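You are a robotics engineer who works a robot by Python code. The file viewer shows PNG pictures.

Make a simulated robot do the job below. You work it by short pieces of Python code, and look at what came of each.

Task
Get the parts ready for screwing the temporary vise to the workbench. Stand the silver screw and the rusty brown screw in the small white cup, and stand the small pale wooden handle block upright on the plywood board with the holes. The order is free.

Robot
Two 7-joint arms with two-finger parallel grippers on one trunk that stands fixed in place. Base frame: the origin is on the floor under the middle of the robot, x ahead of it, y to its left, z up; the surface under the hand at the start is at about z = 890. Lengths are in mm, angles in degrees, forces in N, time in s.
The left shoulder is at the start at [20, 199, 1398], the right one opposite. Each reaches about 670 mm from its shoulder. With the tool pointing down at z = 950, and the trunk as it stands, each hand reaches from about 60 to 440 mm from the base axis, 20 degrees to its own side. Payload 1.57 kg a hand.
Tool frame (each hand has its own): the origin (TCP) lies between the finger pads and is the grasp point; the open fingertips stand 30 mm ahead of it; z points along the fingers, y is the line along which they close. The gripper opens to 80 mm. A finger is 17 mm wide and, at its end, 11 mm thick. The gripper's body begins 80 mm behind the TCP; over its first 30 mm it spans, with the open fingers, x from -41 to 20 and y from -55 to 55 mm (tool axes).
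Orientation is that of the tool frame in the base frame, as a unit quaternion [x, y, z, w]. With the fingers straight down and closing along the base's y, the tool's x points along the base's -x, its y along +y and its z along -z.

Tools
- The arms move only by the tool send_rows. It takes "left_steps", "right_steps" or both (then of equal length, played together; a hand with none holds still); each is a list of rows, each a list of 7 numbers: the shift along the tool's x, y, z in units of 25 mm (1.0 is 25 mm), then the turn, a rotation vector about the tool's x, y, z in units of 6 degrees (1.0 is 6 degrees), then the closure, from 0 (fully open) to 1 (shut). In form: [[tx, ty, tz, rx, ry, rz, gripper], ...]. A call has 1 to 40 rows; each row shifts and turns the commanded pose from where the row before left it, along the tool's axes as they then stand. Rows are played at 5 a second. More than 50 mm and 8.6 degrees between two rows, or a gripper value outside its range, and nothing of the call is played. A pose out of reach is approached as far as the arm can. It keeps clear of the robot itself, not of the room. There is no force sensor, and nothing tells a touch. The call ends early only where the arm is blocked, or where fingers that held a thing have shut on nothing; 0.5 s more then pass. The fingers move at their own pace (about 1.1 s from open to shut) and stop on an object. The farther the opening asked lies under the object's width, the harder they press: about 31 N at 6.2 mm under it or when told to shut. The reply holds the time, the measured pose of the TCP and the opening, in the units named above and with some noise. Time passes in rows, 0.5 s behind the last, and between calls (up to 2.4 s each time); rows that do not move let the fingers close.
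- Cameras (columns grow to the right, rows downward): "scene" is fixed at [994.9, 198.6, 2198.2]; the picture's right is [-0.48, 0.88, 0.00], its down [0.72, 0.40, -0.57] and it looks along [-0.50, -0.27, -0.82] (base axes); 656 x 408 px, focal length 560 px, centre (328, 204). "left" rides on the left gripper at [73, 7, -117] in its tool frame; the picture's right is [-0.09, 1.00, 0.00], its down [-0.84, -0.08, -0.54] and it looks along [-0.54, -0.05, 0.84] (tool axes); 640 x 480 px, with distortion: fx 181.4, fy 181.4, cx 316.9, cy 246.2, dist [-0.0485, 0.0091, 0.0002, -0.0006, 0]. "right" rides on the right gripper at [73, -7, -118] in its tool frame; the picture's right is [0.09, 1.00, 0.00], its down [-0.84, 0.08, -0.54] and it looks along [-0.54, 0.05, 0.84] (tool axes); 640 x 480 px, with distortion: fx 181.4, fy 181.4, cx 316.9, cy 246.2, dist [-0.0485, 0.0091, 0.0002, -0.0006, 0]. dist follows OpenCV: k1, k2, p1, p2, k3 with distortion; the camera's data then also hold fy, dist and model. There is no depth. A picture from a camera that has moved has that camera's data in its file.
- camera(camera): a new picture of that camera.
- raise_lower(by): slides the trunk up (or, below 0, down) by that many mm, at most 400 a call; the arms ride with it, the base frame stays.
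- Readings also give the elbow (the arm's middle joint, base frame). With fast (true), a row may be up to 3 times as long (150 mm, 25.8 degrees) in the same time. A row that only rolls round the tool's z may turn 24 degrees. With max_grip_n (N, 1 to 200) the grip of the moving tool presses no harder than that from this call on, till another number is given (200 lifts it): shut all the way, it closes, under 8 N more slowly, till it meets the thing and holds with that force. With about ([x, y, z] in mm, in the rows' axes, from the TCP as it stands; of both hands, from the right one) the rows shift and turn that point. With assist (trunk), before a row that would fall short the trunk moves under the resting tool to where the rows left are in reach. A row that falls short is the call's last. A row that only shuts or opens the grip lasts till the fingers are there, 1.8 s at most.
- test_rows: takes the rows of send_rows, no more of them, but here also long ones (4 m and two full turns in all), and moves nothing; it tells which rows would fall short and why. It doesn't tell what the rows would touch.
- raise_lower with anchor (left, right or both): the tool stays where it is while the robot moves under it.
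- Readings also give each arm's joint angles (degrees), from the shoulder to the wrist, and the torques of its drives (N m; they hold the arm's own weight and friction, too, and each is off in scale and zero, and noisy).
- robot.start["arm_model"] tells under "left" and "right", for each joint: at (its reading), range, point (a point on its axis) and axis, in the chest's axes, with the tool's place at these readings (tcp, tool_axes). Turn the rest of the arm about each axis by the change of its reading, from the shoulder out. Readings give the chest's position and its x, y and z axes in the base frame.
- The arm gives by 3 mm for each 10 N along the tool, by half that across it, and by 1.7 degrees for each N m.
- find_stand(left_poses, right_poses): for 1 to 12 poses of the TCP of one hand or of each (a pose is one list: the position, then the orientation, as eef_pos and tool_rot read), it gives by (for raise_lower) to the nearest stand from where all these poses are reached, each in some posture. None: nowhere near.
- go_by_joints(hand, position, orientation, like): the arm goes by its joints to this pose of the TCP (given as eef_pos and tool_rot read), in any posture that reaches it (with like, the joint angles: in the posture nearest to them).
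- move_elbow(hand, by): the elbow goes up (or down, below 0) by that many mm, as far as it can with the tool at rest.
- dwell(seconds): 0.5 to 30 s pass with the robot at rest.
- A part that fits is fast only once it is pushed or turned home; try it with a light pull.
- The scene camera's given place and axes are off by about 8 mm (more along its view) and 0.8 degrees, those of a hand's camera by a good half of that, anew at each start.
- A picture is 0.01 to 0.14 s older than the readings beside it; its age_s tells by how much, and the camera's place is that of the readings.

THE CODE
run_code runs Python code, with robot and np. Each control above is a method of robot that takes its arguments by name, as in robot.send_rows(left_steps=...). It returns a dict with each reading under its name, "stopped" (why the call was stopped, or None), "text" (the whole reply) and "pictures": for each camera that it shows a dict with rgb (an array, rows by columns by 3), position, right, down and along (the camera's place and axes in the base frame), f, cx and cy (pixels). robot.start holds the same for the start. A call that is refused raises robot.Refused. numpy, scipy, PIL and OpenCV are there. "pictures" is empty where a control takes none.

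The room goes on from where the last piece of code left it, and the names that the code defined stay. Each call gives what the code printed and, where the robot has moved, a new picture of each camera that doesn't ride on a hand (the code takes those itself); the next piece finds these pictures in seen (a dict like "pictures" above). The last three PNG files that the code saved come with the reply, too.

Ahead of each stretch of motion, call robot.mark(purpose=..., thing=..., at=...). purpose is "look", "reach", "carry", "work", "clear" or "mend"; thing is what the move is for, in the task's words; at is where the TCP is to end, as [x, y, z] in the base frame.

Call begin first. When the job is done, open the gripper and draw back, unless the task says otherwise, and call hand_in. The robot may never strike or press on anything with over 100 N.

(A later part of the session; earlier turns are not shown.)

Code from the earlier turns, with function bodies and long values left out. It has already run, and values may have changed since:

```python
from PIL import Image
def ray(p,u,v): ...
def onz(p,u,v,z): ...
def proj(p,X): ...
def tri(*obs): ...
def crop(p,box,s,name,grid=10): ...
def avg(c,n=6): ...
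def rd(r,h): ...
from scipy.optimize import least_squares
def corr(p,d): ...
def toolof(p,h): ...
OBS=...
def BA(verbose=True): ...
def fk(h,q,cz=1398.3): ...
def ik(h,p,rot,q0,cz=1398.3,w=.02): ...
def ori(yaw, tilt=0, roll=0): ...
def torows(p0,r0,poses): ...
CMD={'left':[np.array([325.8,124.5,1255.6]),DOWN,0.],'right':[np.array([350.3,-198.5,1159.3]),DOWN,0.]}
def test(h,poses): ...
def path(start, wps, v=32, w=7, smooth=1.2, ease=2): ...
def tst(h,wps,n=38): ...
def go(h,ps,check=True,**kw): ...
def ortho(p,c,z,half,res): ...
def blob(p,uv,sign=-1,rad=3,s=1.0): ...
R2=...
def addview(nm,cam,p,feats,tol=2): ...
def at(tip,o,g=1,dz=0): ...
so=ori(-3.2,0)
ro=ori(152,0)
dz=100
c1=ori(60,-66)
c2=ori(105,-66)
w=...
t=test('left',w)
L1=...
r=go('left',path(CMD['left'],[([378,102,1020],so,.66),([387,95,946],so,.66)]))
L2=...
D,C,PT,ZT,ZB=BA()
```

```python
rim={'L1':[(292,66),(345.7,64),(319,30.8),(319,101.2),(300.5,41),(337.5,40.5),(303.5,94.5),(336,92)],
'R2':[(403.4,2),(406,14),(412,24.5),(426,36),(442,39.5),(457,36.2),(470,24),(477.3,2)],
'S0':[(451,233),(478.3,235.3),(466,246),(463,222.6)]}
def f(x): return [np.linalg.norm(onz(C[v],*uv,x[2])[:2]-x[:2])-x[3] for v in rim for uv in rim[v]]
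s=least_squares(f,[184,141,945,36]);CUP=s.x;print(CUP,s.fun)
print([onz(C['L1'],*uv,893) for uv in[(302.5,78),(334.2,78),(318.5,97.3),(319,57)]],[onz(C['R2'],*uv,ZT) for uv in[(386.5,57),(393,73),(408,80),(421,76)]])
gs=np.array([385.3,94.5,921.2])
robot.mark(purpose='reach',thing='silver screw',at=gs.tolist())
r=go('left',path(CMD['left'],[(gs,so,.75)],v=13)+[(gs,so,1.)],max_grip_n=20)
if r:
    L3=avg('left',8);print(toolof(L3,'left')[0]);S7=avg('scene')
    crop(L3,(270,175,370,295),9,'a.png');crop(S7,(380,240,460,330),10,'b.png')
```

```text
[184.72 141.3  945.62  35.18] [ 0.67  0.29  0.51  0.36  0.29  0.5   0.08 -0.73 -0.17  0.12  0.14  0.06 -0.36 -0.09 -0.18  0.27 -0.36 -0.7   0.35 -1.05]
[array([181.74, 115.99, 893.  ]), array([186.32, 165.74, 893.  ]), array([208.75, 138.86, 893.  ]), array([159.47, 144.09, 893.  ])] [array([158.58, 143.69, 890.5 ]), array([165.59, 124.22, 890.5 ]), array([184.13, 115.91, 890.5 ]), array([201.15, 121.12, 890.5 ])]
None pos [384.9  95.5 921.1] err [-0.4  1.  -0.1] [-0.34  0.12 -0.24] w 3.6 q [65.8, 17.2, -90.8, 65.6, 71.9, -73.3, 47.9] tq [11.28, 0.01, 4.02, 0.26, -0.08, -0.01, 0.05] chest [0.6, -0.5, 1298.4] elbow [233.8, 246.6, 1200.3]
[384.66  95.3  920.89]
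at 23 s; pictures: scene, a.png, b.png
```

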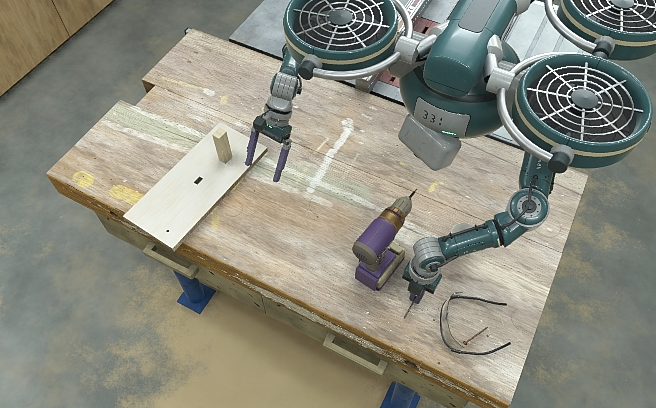

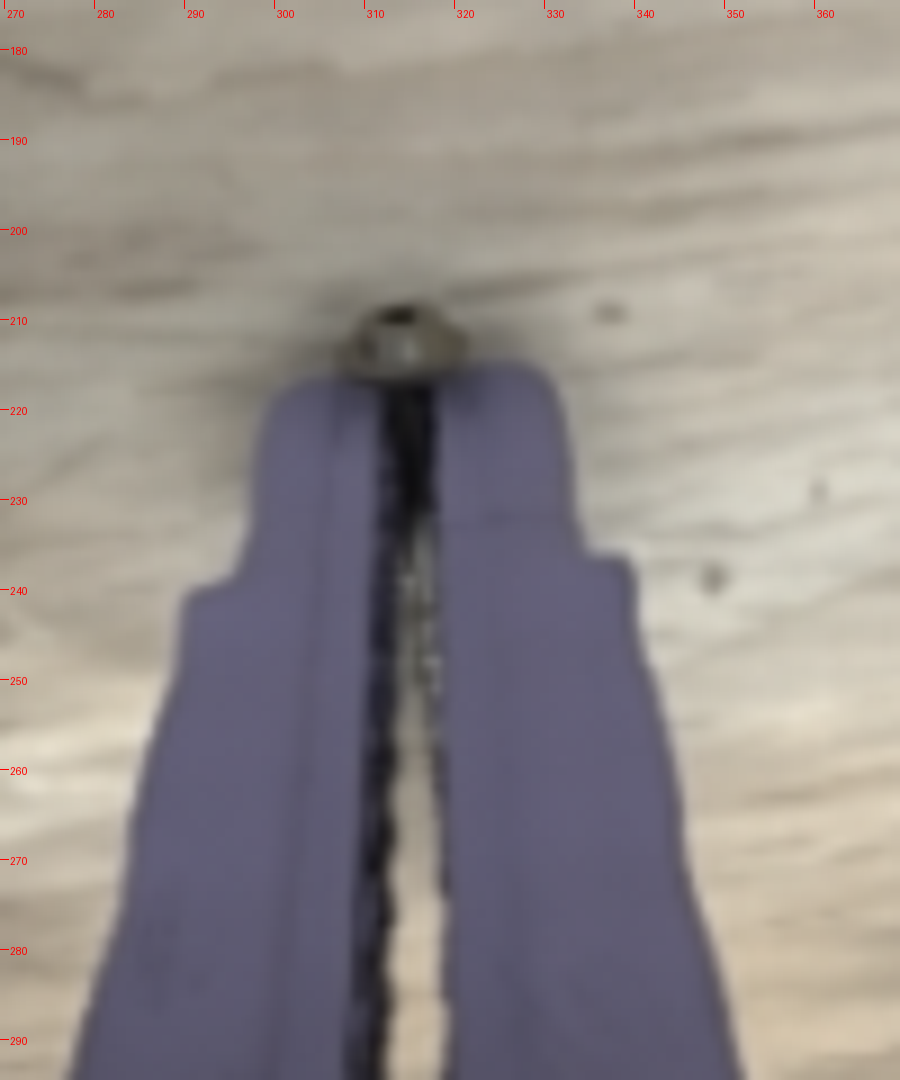

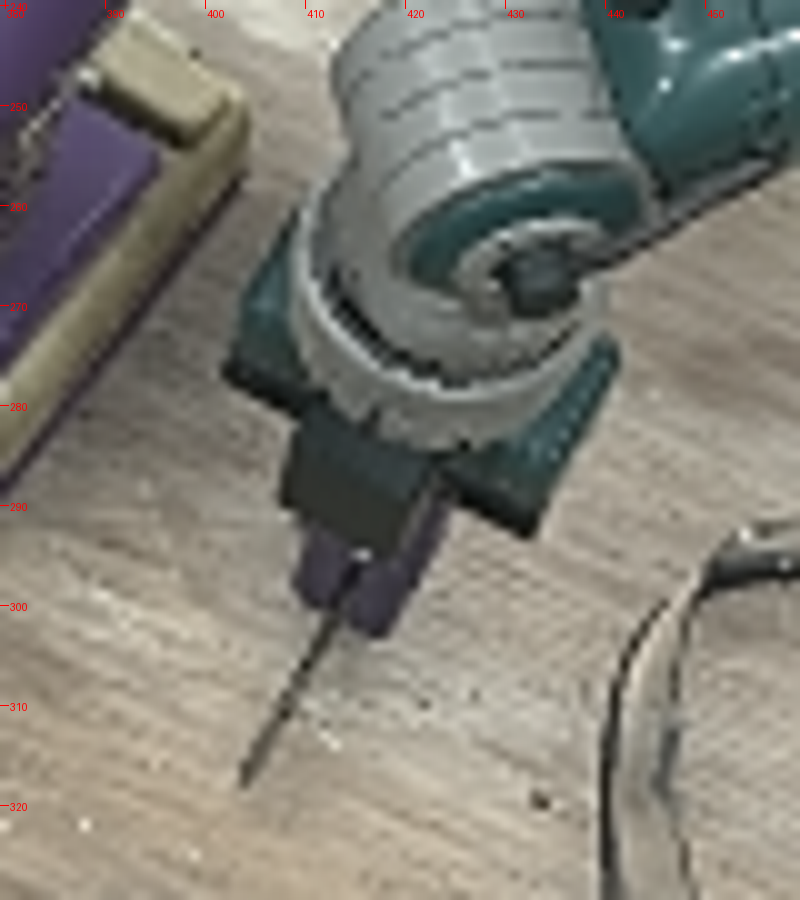

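```python
TIP=np.array([-61.5,0,27.8])
def cup_pose(hd,tl,u,z,tip=None,lat=0):
    tip=TIP if tip is None else tip
    o=ori(hd,tl);a=np.radians(hd+180)
    return np.array([CUP[0]+u*np.cos(a)-lat*np.sin(a),CUP[1]+u*np.sin(a)+lat*np.cos(a),z])-o.apply(tip),o
for hd in(30,40,50,60,105,115,125):
    p1,o=cup_pose(hd,-76,6,965);p2,_=cup_pose(hd,-76,11,894)
    print(hd,end=' ');tst('left',[(gs+[0,6,45],so,1),([330,175,1020],ori(hd*.5,-35),1),(p1,o,1),(p2,o,1)])
```

```text
30 18 18 every row is in reach
40 19 19 every row is in reach
50 19 19 every row is in reach
60 20 20 every row is in reach
105 25 25 every row is in reach
115 26 26 every row is in reach
125 27 27 every row is in reach
at 23 s; pictures: scene
```

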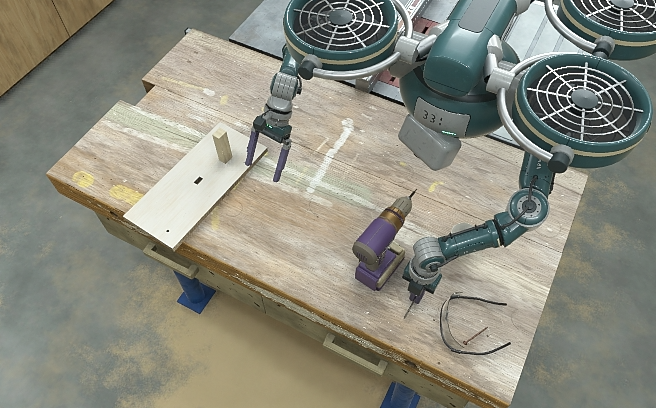

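```python
p1,oc=cup_pose(45,-76,7,960);p2,_=cup_pose(45,-76,10,894)
robot.mark(purpose='carry',thing='silver screw',at=p2.tolist())
r=go('left',path(CMD['left'],[(gs+[0,6,50],so,1),([325,170,1030],ori(22,-35),1),(p1+[5,3,10],ori(43,-72),1),(p1,oc,1)]))
if r:
    L4=avg('left',8);print(toolof(L4,'left')[0]);S8=avg('scene');R8=avg('right')
    crop(L4,(240,175,400,335),6,'a.png');crop(S8,(430,185,520,275),10,'b.png');Image.fromarray(R8['rgb']).resize((1280,960),Image.LANCZOS).save('r.png')
    t,q=toolof(L4,'left');print(proj(C['S0'],t+q.apply(TIP)),proj(corr(R8,D['right']),t+q.apply(TIP)))
```

```text
None pos [ 190.   143.4 1025.8] err [ 1.67 -1.5  -0.6 ] [-0.02 -0.16 -0.03] w 3.6 q [44.1, 48.8, -72.3, 76.8, 135.0, -98.6, 62.4] tq [8.69, 1.84, 3.57, 0.76, 0.56, -0.52, 0.03] chest [0.6, -0.5, 1298.0] elbow [150.7, 362.1, 1176.0]
[ 187.42  144.08 1026.3 ]
[464.38 228.46] [-138.9   367.61]
at 27 s; pictures: scene, a.png, b.png, r.png
```

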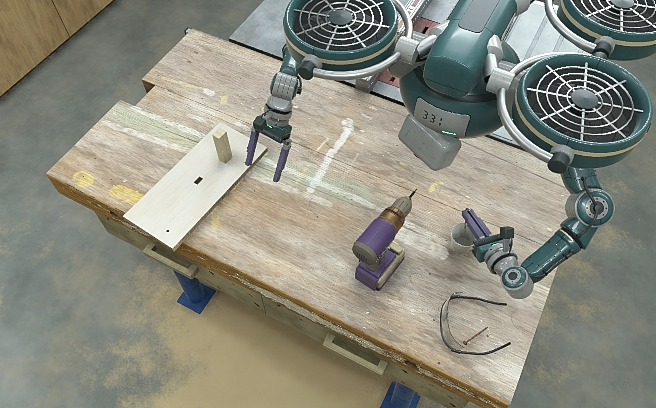

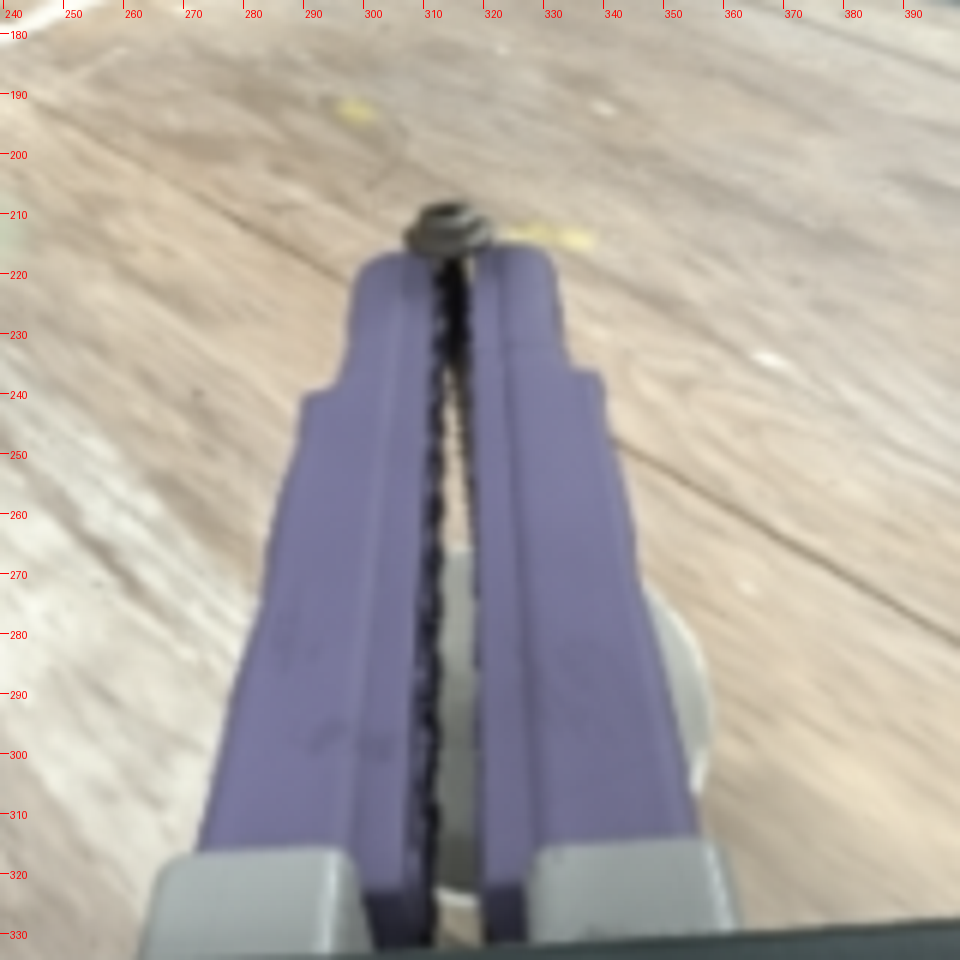

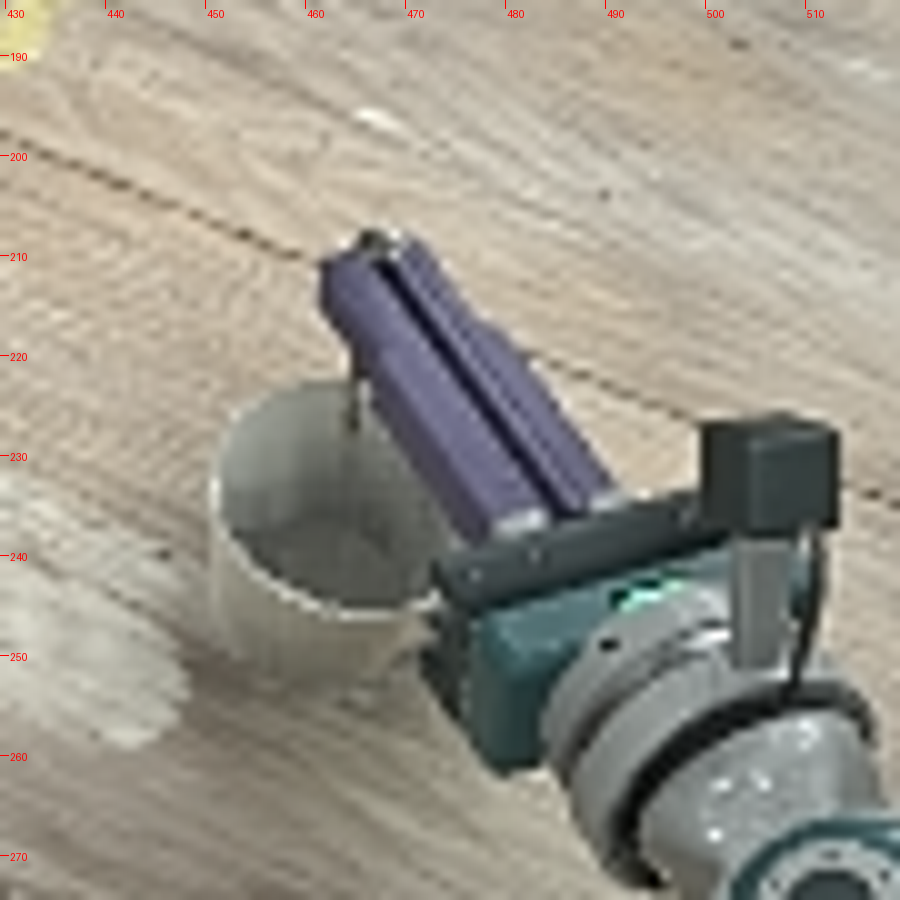

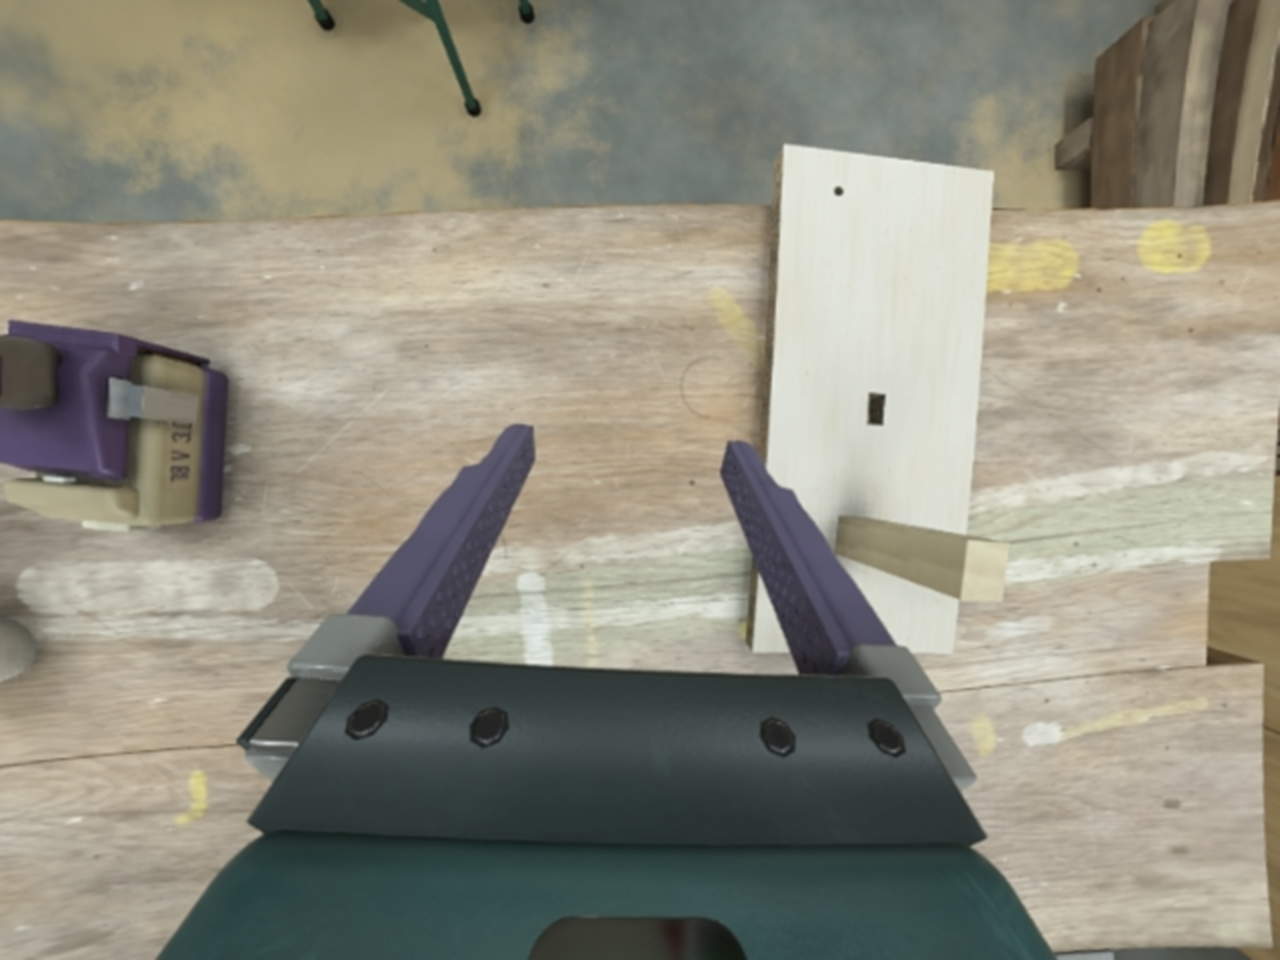

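```python
c=corr(L4,D['left']);print([np.linalg.norm(onz(c,*uv,CUP[2])[:2]-CUP[:2]) for uv in[(315,266.3),(315.5,324.3),(357.3,294)]])
p2,_=cup_pose(45,-76,9,893.8)
robot.mark(purpose='carry',thing='silver screw',at=p2.tolist())
ps=[(p1+(p2-p1)*s,oc,1) for s in(.1,.32,.58,.8,.92,.975,1)]
r=go('left',ps)
if r:
    L5=avg('left',8);t,q=toolof(L5,'left');print(t,t+q.apply(TIP));S9=avg('scene')
    crop(L5,(240,175,400,335),6,'a.png');crop(S9,(430,185,520,275),10,'b.png')
```

```text
[np.float64(36.39267852343892), np.float64(33.84855649911225), np.float64(35.82360195451828)]
None pos [187.7 143.1 961.2] err [ 0.79 -0.38  1.  ] [-0.16 -0.04  0.04] w 3.6 q [40.4, 37.5, -74.2, 55.2, 129.3, -101.8, 49.4] tq [7.99, 2.26, 2.28, -0.06, -0.32, 0.37, -0.11] chest [0.7, -0.4, 1298.2] elbow [161.1, 324.7, 1147.4]
[186.55 143.11 962.96] [178.01 134.34 896.59]
at 29 s; pictures: scene, a.png, b.png
```

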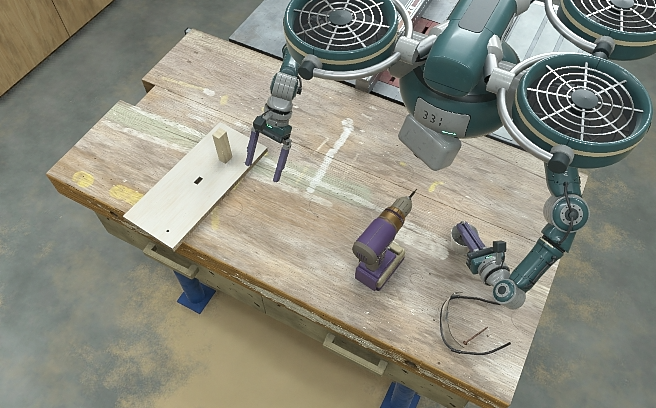

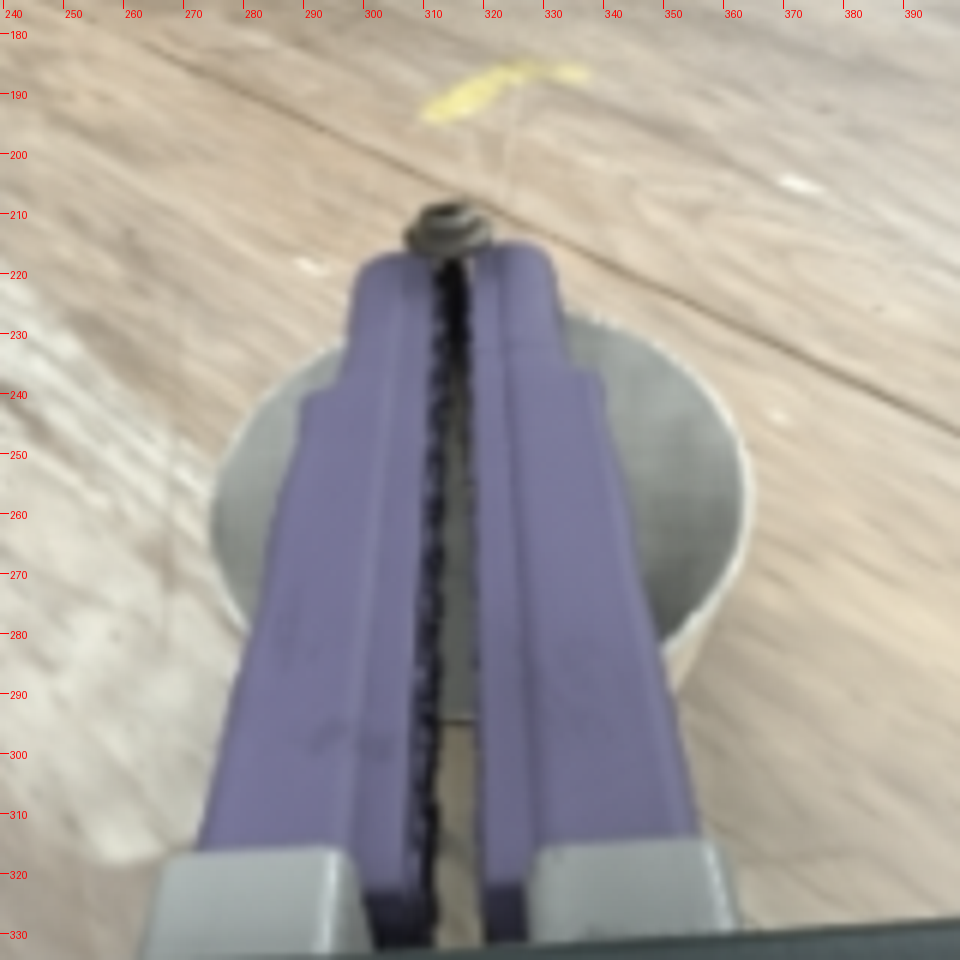

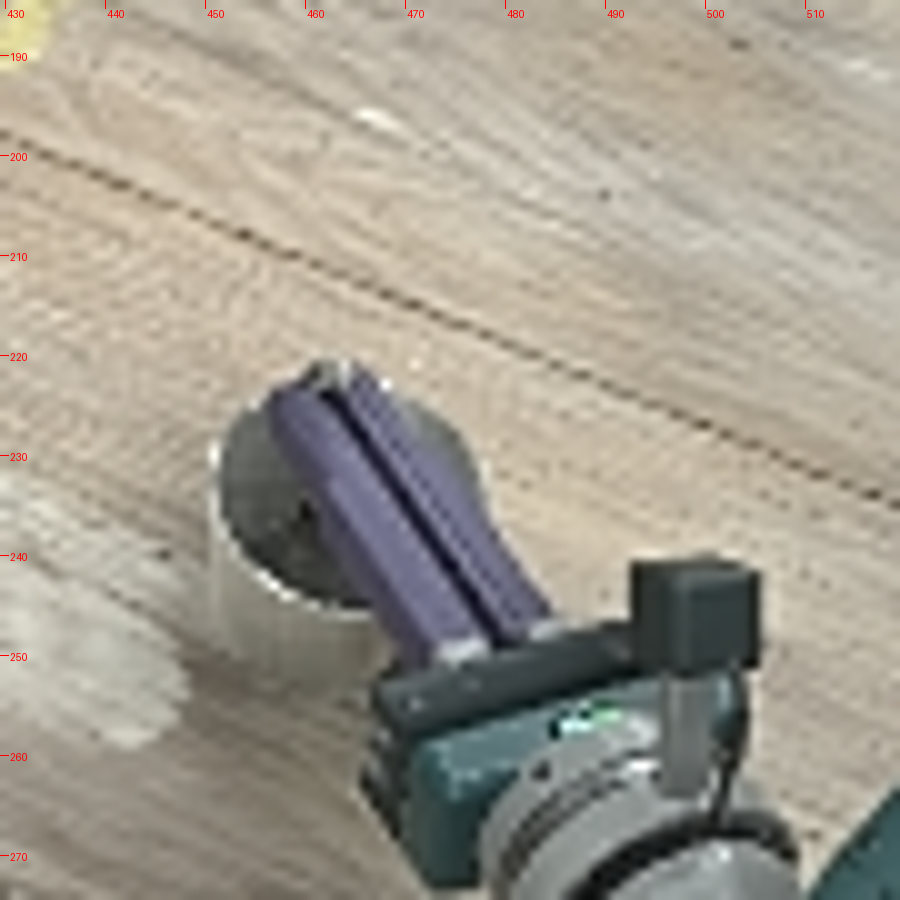

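```python
robot.mark(purpose='clear',thing='silver screw',at=p2.tolist())
r=go('left',[(p2+[0,0,.8],oc,1),(p2+[0,0,.8],oc,.78)])
if r:
    L6=avg('left',8);t,q=toolof(L6,'left');print(t,t+q.apply(TIP));S10=avg('scene')
    crop(L6,(240,175,400,335),6,'a.png');crop(S10,(430,185,520,275),10,'b.png')
```

```text
None pos [188.8 144.  960.1] err [ 1.89  0.52 -0.9 ] [-0.14 -0.04 -0.11] w 17.6 q [40.4, 37.2, -74.3, 54.6, 129.2, -102.0, 49.1] tq [8.21, 2.33, 3.02, 0.79, 0.47, -0.56, 0.06] chest [0.6, -0.5, 1298.0] elbow [159.9, 323.2, 1143.0]
[187.41 142.26 960.95] [178.86 133.52 894.57]
at 30 s; pictures: scene, a.png, b.png
```

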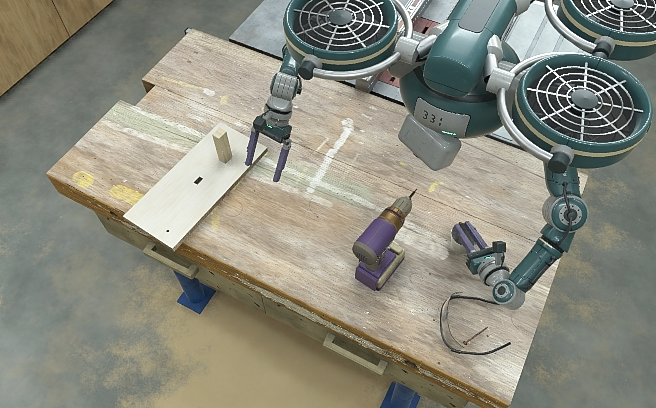

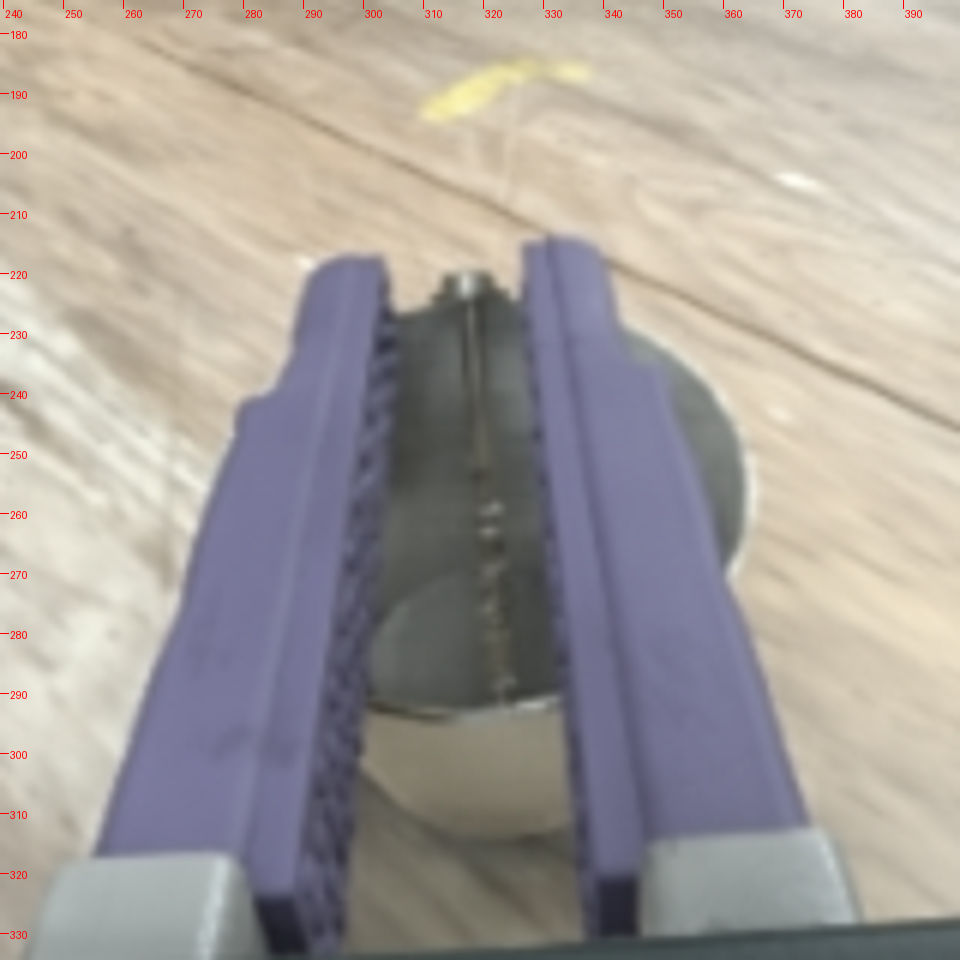

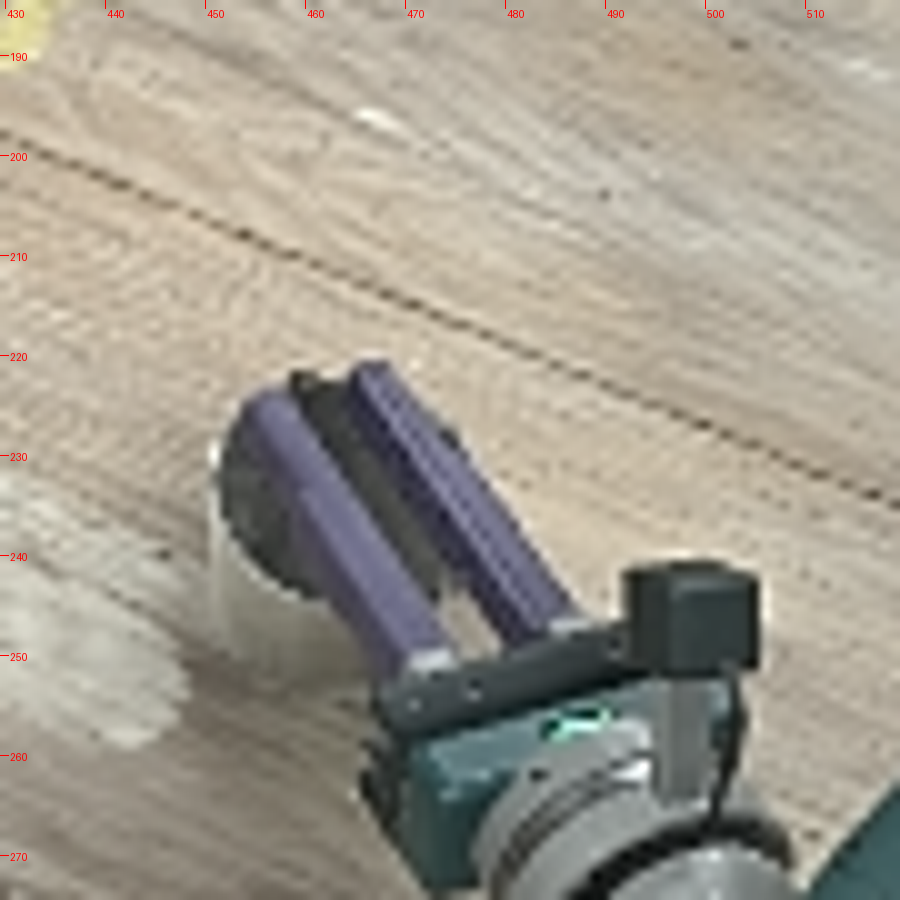

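```python
c=corr(L6,D['left']);H=tri((c,317.3,222.5),(C['S0'],459.7,223));print(H,np.linalg.norm(H[0][:2]-CUP[:2]))
d=PT['rt']-PT['rh'];print(np.linalg.norm(d),np.degrees(np.arctan2(d[1],d[0])));d/=np.linalg.norm(d)
ro=ori(151.8,0);gr=PT['rh']+d*13.5;gr[2]=921.4;print(gr)
# glasses in the grasp's tool frame
for nm,X in[('hg2',PT['hg2']),('le2',PT['le2']),('g2',PT['g2'])]+[('temple',onz(C['L2'],*uv,898)) for uv in[(470,250),(490,240),(510,229)]]+[('lens',onz(C['L2'],*uv,z)) for uv,z in[((455,282.5),932),((440,276),934),((428,249),925),((421,231),925)]]:
    print(nm,X,ro.inv().apply(X-gr))
p2=CMD['left'][0]
wr=[(p2+[18,18,35],oc,.78),([320,215,1020],ori(95,-38),.75),(gr+[-10,0,70],ori(148,-3),.75),(gr+[0,0,40],ro,.75)]
tst('left',wr+[(gr,ro,.75)])
```

```text
(array([162.5, 118.6, 950.8]), [0.5, 0.5]) 31.765278930232967
75.29437731386966 151.79499198760004
[423.79 250.62 921.4 ]
hg2 [460.9  241.15 897.29] [37.18 -9.19 24.11]
le2 [458.29 244.84 923.14] [ 33.13 -11.21  -1.74]
g2 [400.69 335.68 928.23] [-60.55 -64.05  -6.83]
temple [450.48 257.87 898.  ] [ 20.09 -19.    23.4 ]
temple [440.2  276.24 898.  ] [  2.36 -30.33  23.4 ]
temple [429.23 293.11 898.  ] [-15.28 -40.02  23.4 ]
lens [460.98 222.81 932.  ] [ 45.92   6.93 -10.6 ]
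lens [447.57 203.98 934.  ] [ 43.    29.87 -12.6 ]
lens [421.37 192.48 925.  ] [25.34 52.39 -3.6 ]
lens [401.64 183.05 925.  ] [12.41 70.02 -3.6 ]
24 24 every row is in reach
at 30 s; pictures: scene
```

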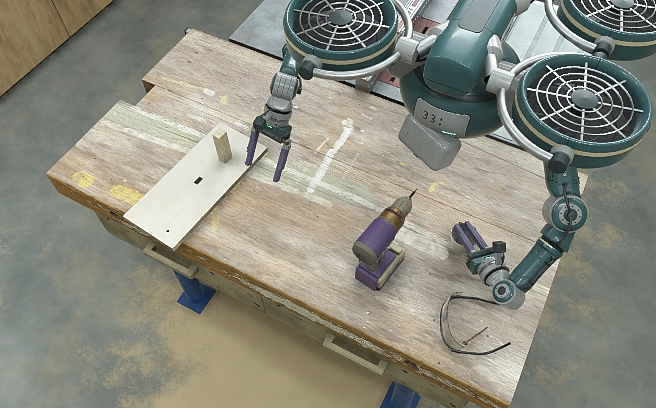

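```python
gr=PT['rh']+d*14;gr[2]=921.4
robot.mark(purpose='reach',thing='rusty brown screw',at=gr.tolist())
wr=[(p2+[20,20,40],oc,.78),([320,215,1025],ori(95,-38),.78),(gr+[-10,0,72],ori(148,-3),.78),(gr+[0,0,32],ro,.78)]
ps=path(CMD['left'],wr,smooth=1);ps=[(p,o,.78 if i<8 else .825) for i,(p,o,g) in enumerate(ps)]
r=go('left',ps)
if r:
    L7=avg('left',8);t,q=toolof(L7,'left');print(t);S11=avg('scene')
    Image.fromarray(L7['rgb']).resize((1280,960),Image.LANCZOS).save('l.png')
    crop(L7,(255,155,385,285),8,'a.png');crop(S11,(430,200,530,300),9,'b.png')
```

```text
None pos [421.5 247.8 953.9] err [-1.85 -3.06  0.5 ] [0.25 0.06 0.07] w 13.5 q [55.9, 30.6, -55.2, 58.5, 57.5, -87.2, 171.6] tq [11.98, 1.1, 3.78, 1.32, -0.07, -0.04, 0.08] chest [0.6, -0.5, 1298.5] elbow [205.9, 304.9, 1189.9]
[420.67 248.99 954.69]
at 35 s; pictures: scene, l.png, a.png, b.png
```

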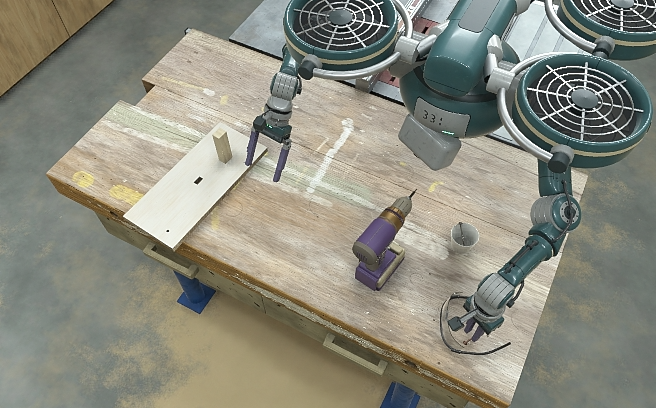

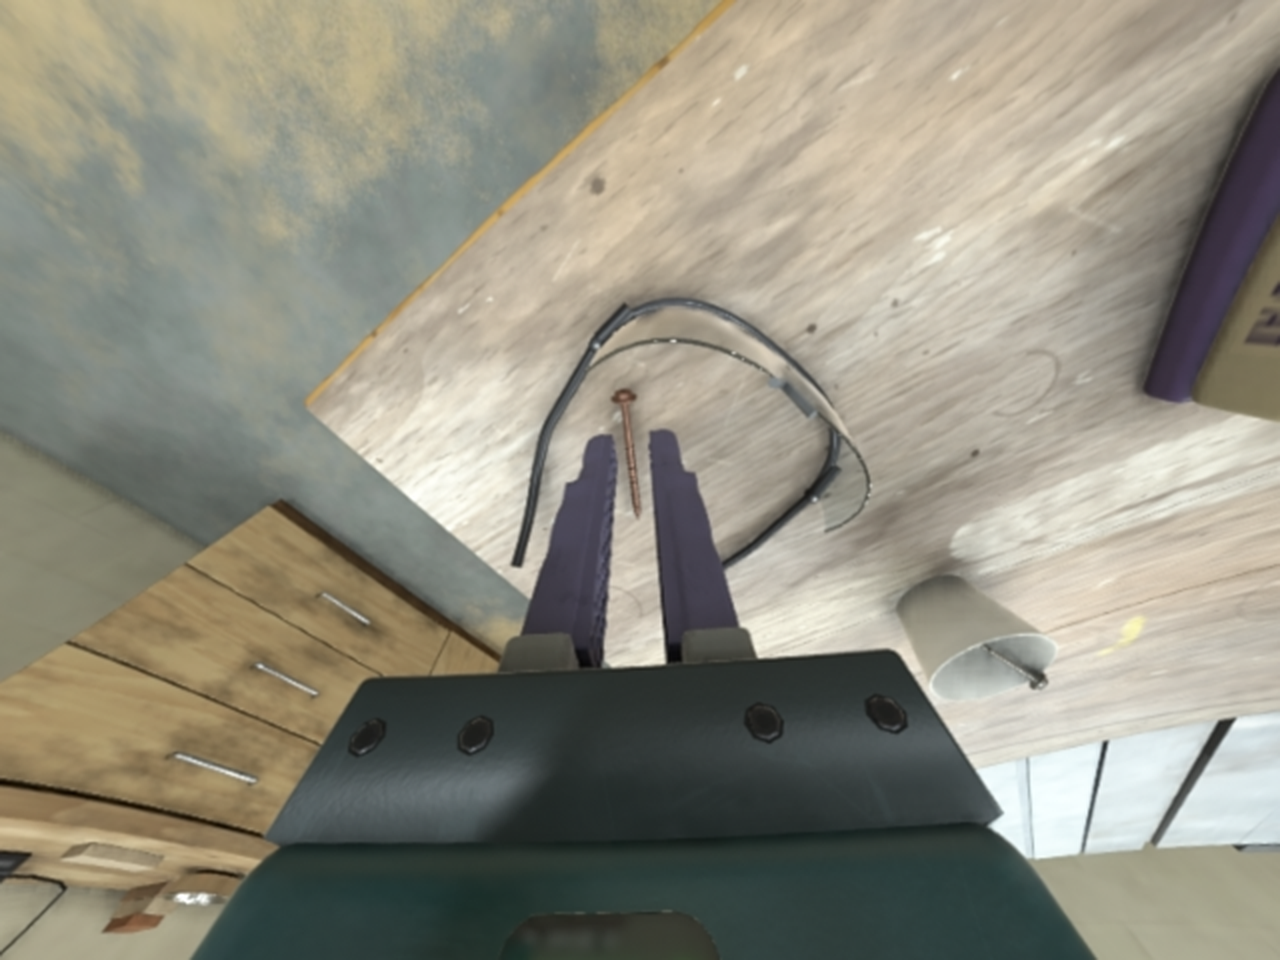

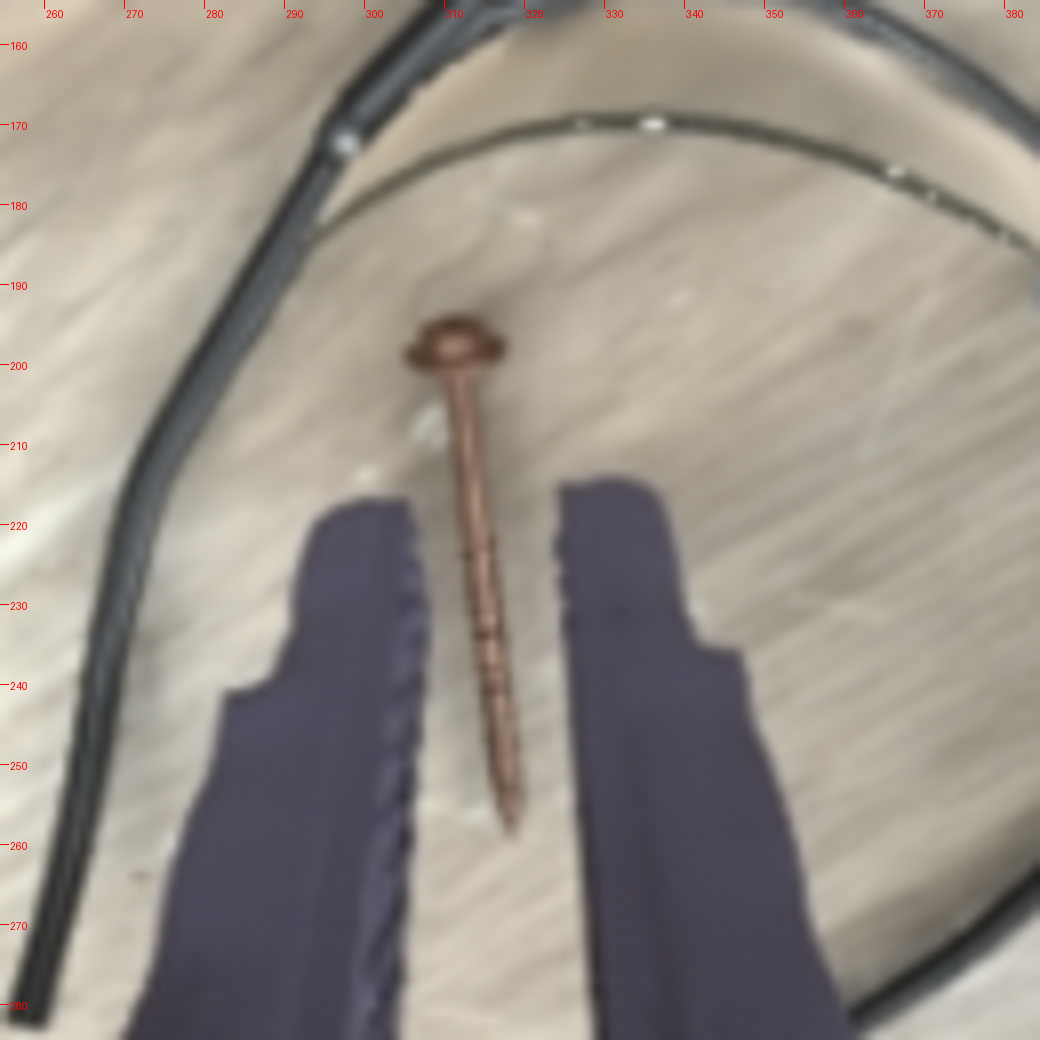

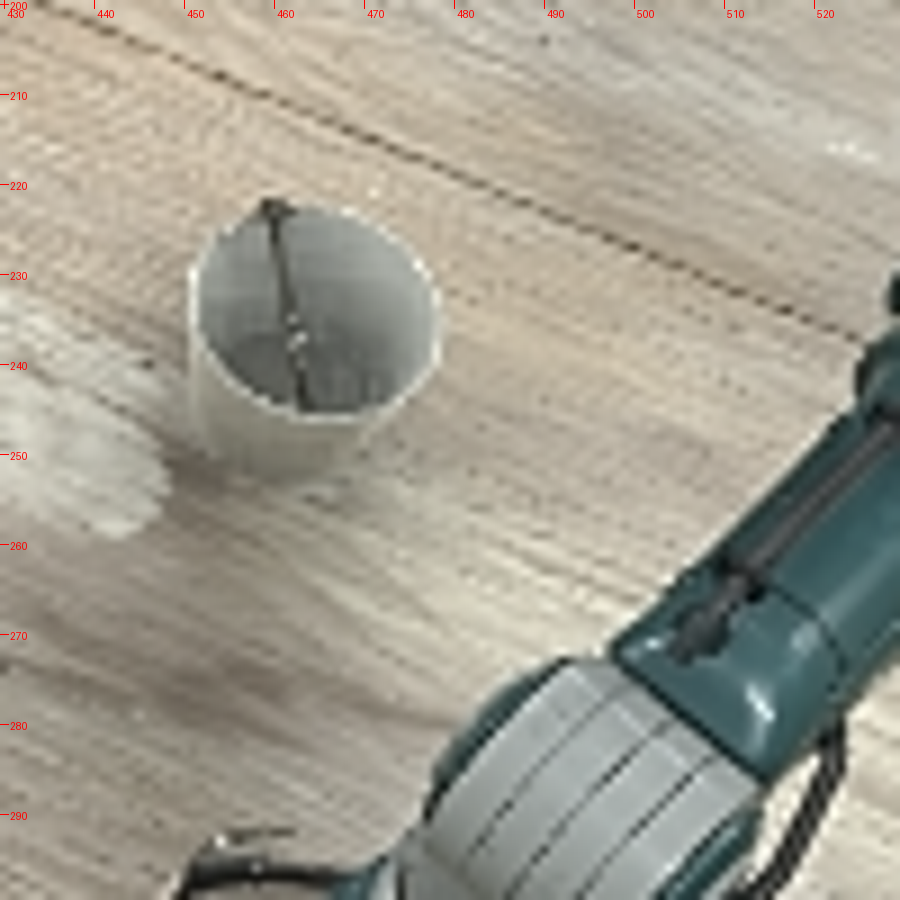

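```python
c=corr(L7,D['left']);t,q=toolof(L7,'left')
h=onz(c,311.3,198,897);tp=onz(c,318.5,259.2,893)
print(h,tp,ro.inv().apply(h-t),ro.inv().apply(tp-t),CMD['left'][0],t)
for uv in[(288,190),(280,203),(274,217)]: print(ro.inv().apply(onz(c,*uv,898)-t))
c2=corr(L2,D['left']);t2,_=toolof(L2,'left');print('silver then',so.inv().apply(onz(c2,313,200.5,897)-t2))
for n,sg in(('A',-1),('B',-1),('E',-1)):
    b=blob(c,proj(c,PT[n]),sg,4,1.5);print(n,onz(c,*b[0],ZT)-PT[n])
```

```text
[434.74 244.89 897.  ] [367.78 280.48 893.  ] [14.34 -3.03 57.69] [-61.49  -2.75  61.69] [423.35 250.86 953.4 ] [420.67 248.99 954.69]
[ 24.19 -23.55  56.69]
[ 12.62 -33.37  56.69]
[ -1.12 -42.25  56.69]
silver then [14.51 -1.21 49.93]
A [-2.07 -0.97 -0.11]
B [-1.16 -0.19  0.06]
E [-0.72  0.14 -0.03]
at 35 s; pictures: none, as the robot has not moved
```

```python
gr2=gr+ro.apply([1.5,-2.2,0]);gr2[2]=921.0
robot.mark(purpose='reach',thing='rusty brown screw',at=gr2.tolist())
r=go('left',path(CMD['left'],[(gr2,ro,.825)],v=14)+[(gr2,ro,1.)],max_grip_n=20)
if r:
    L8=avg('left',8);t8,q8=toolof(L8,'left');print(t8);S12=avg('scene')
    crop(L8,(265,175,365,295),9,'a.png');crop(S12,(430,280,520,365),10,'b.png')
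```

```text
None pos [425.4 253.1 921.3] err [-0.31  1.01  0.3 ] [ 0.14  0.08 -0.04] w 3.5 q [54.8, 26.5, -55.6, 48.1, 56.0, -81.0, 166.7] tq [11.61, 1.53, 2.93, 1.06, -0.07, 0.01, 0.04] chest [0.6, -0.5, 1298.5] elbow [212.3, 289.6, 1180.2]
[424.11 252.54 921.82]
at 37 s; pictures: scene, a.png, b.png
```

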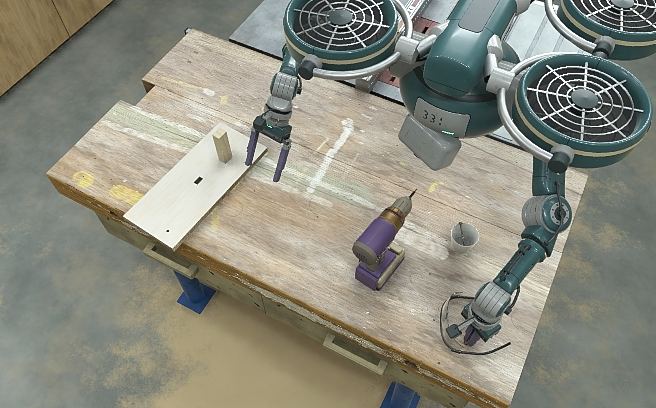

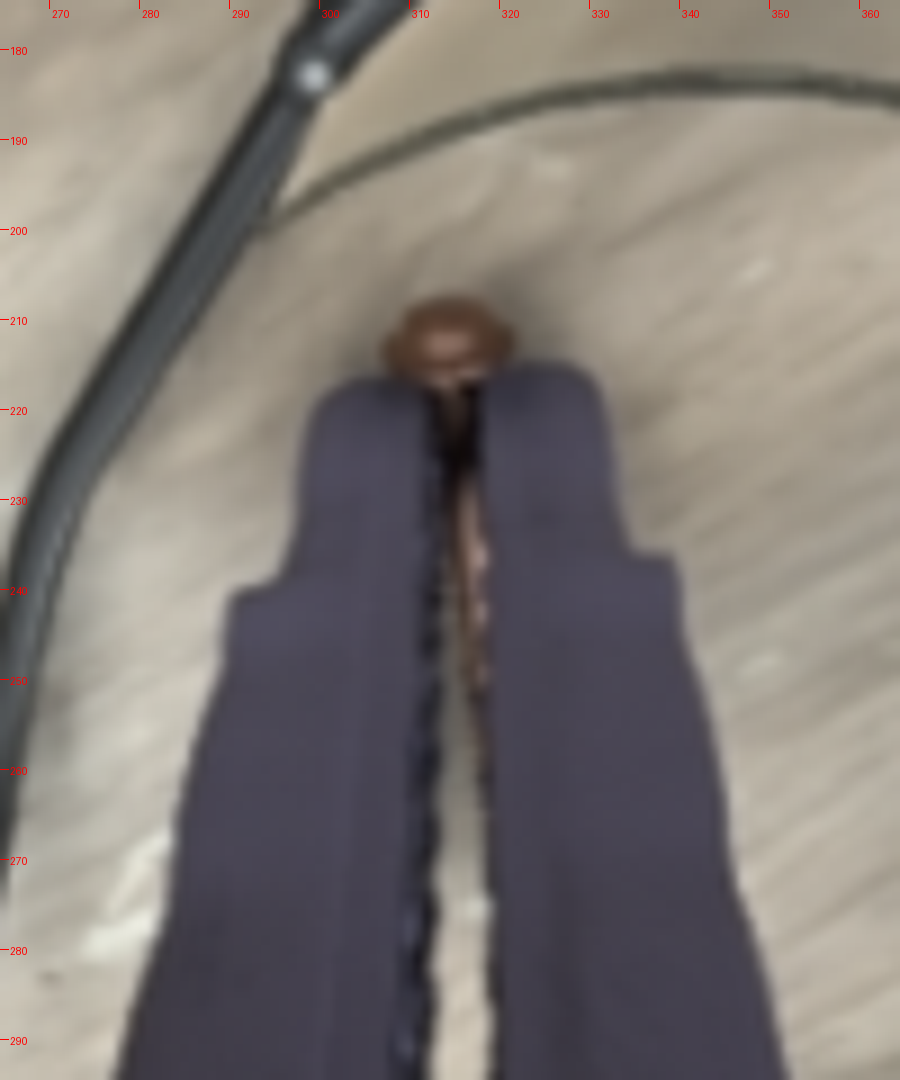

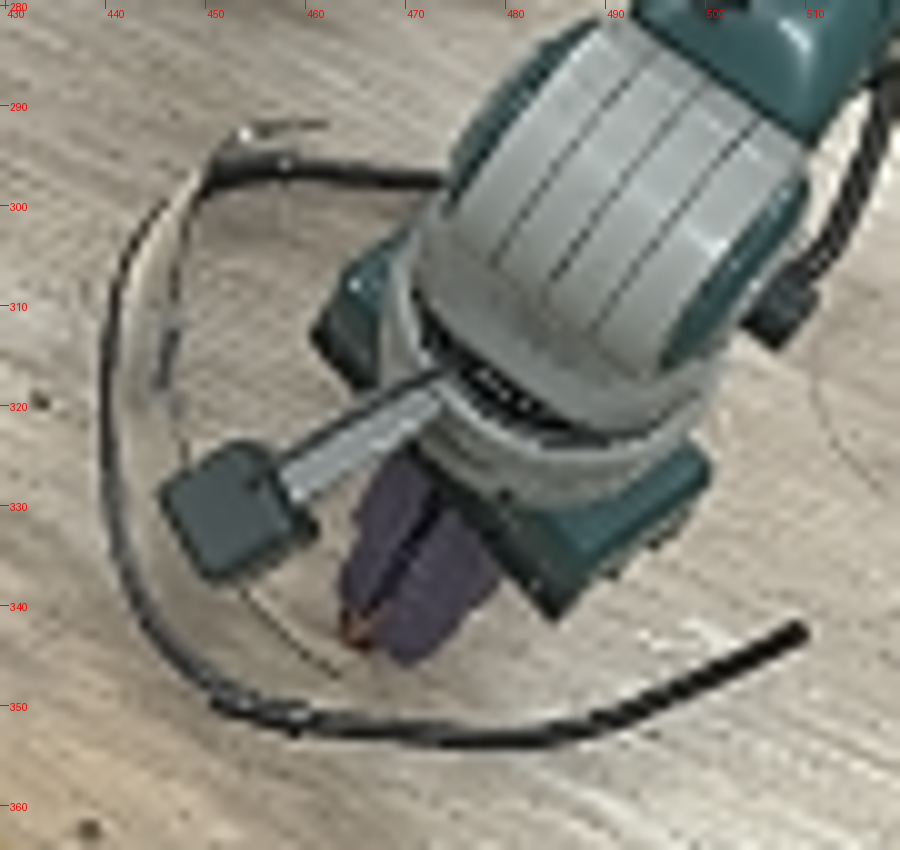

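```python
TIP2=np.array([-63,0,28.5])
p1,oc=cup_pose(110,-76,13,960,TIP2,5);p2,_=cup_pose(110,-76,17,895.8,TIP2,5)
robot.mark(purpose='carry',thing='rusty brown screw',at=p2.tolist())
ps=path(CMD['left'],[(gr2+[-4,-2,58],ori(149,0),1),([320,215,1032],ori(125,-38),1),(p1+[6,3,10],ori(110,-73),1),(p1,oc,1)],smooth=1)
print(np.array([p+o.apply(TIP2) for p,o,g in ps]).round())
r=go('left',ps)
if r:
    L9=avg('left',8);t,q=toolof(L9,'left');print(t);S13=avg('scene')
    crop(L9,(240,175,400,335),6,'a.png');crop(S13,(430,185,520,275),10,'b.png')
    print(proj(C['S0'],t+q.apply(TIP2)))
```

```text
[[370. 282. 902.]
 [368. 282. 919.]
 [363. 281. 939.]
 [356. 278. 950.]
 [346. 273. 954.]
 [336. 268. 957.]
 [327. 261. 960.]
 [317. 255. 963.]
 [307. 246. 966.]
 [295. 234. 968.]
 [279. 219. 968.]
 [262. 202. 967.]
 [245. 184. 967.]
 [227. 166. 967.]
 [210. 148. 965.]
 [199. 136. 962.]
 [194. 131. 960.]]
None pos [ 189.8  143.8 1027.2] err [ 0.18  1.35 -0.82] [-0.12 -0.03 -0.05] w 3.3 q [-34.7, 14.3, 26.0, 119.4, 101.5, -84.9, 92.7] tq [1.11, 1.9, 1.78, 2.24, 0.74, -0.02, 0.04] chest [0.6, -0.5, 1298.4] elbow [-91.3, 269.6, 1095.8]
[ 189.67  142.12 1027.79]
[460.37 232.12]
at 42 s; pictures: scene, a.png, b.png
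```

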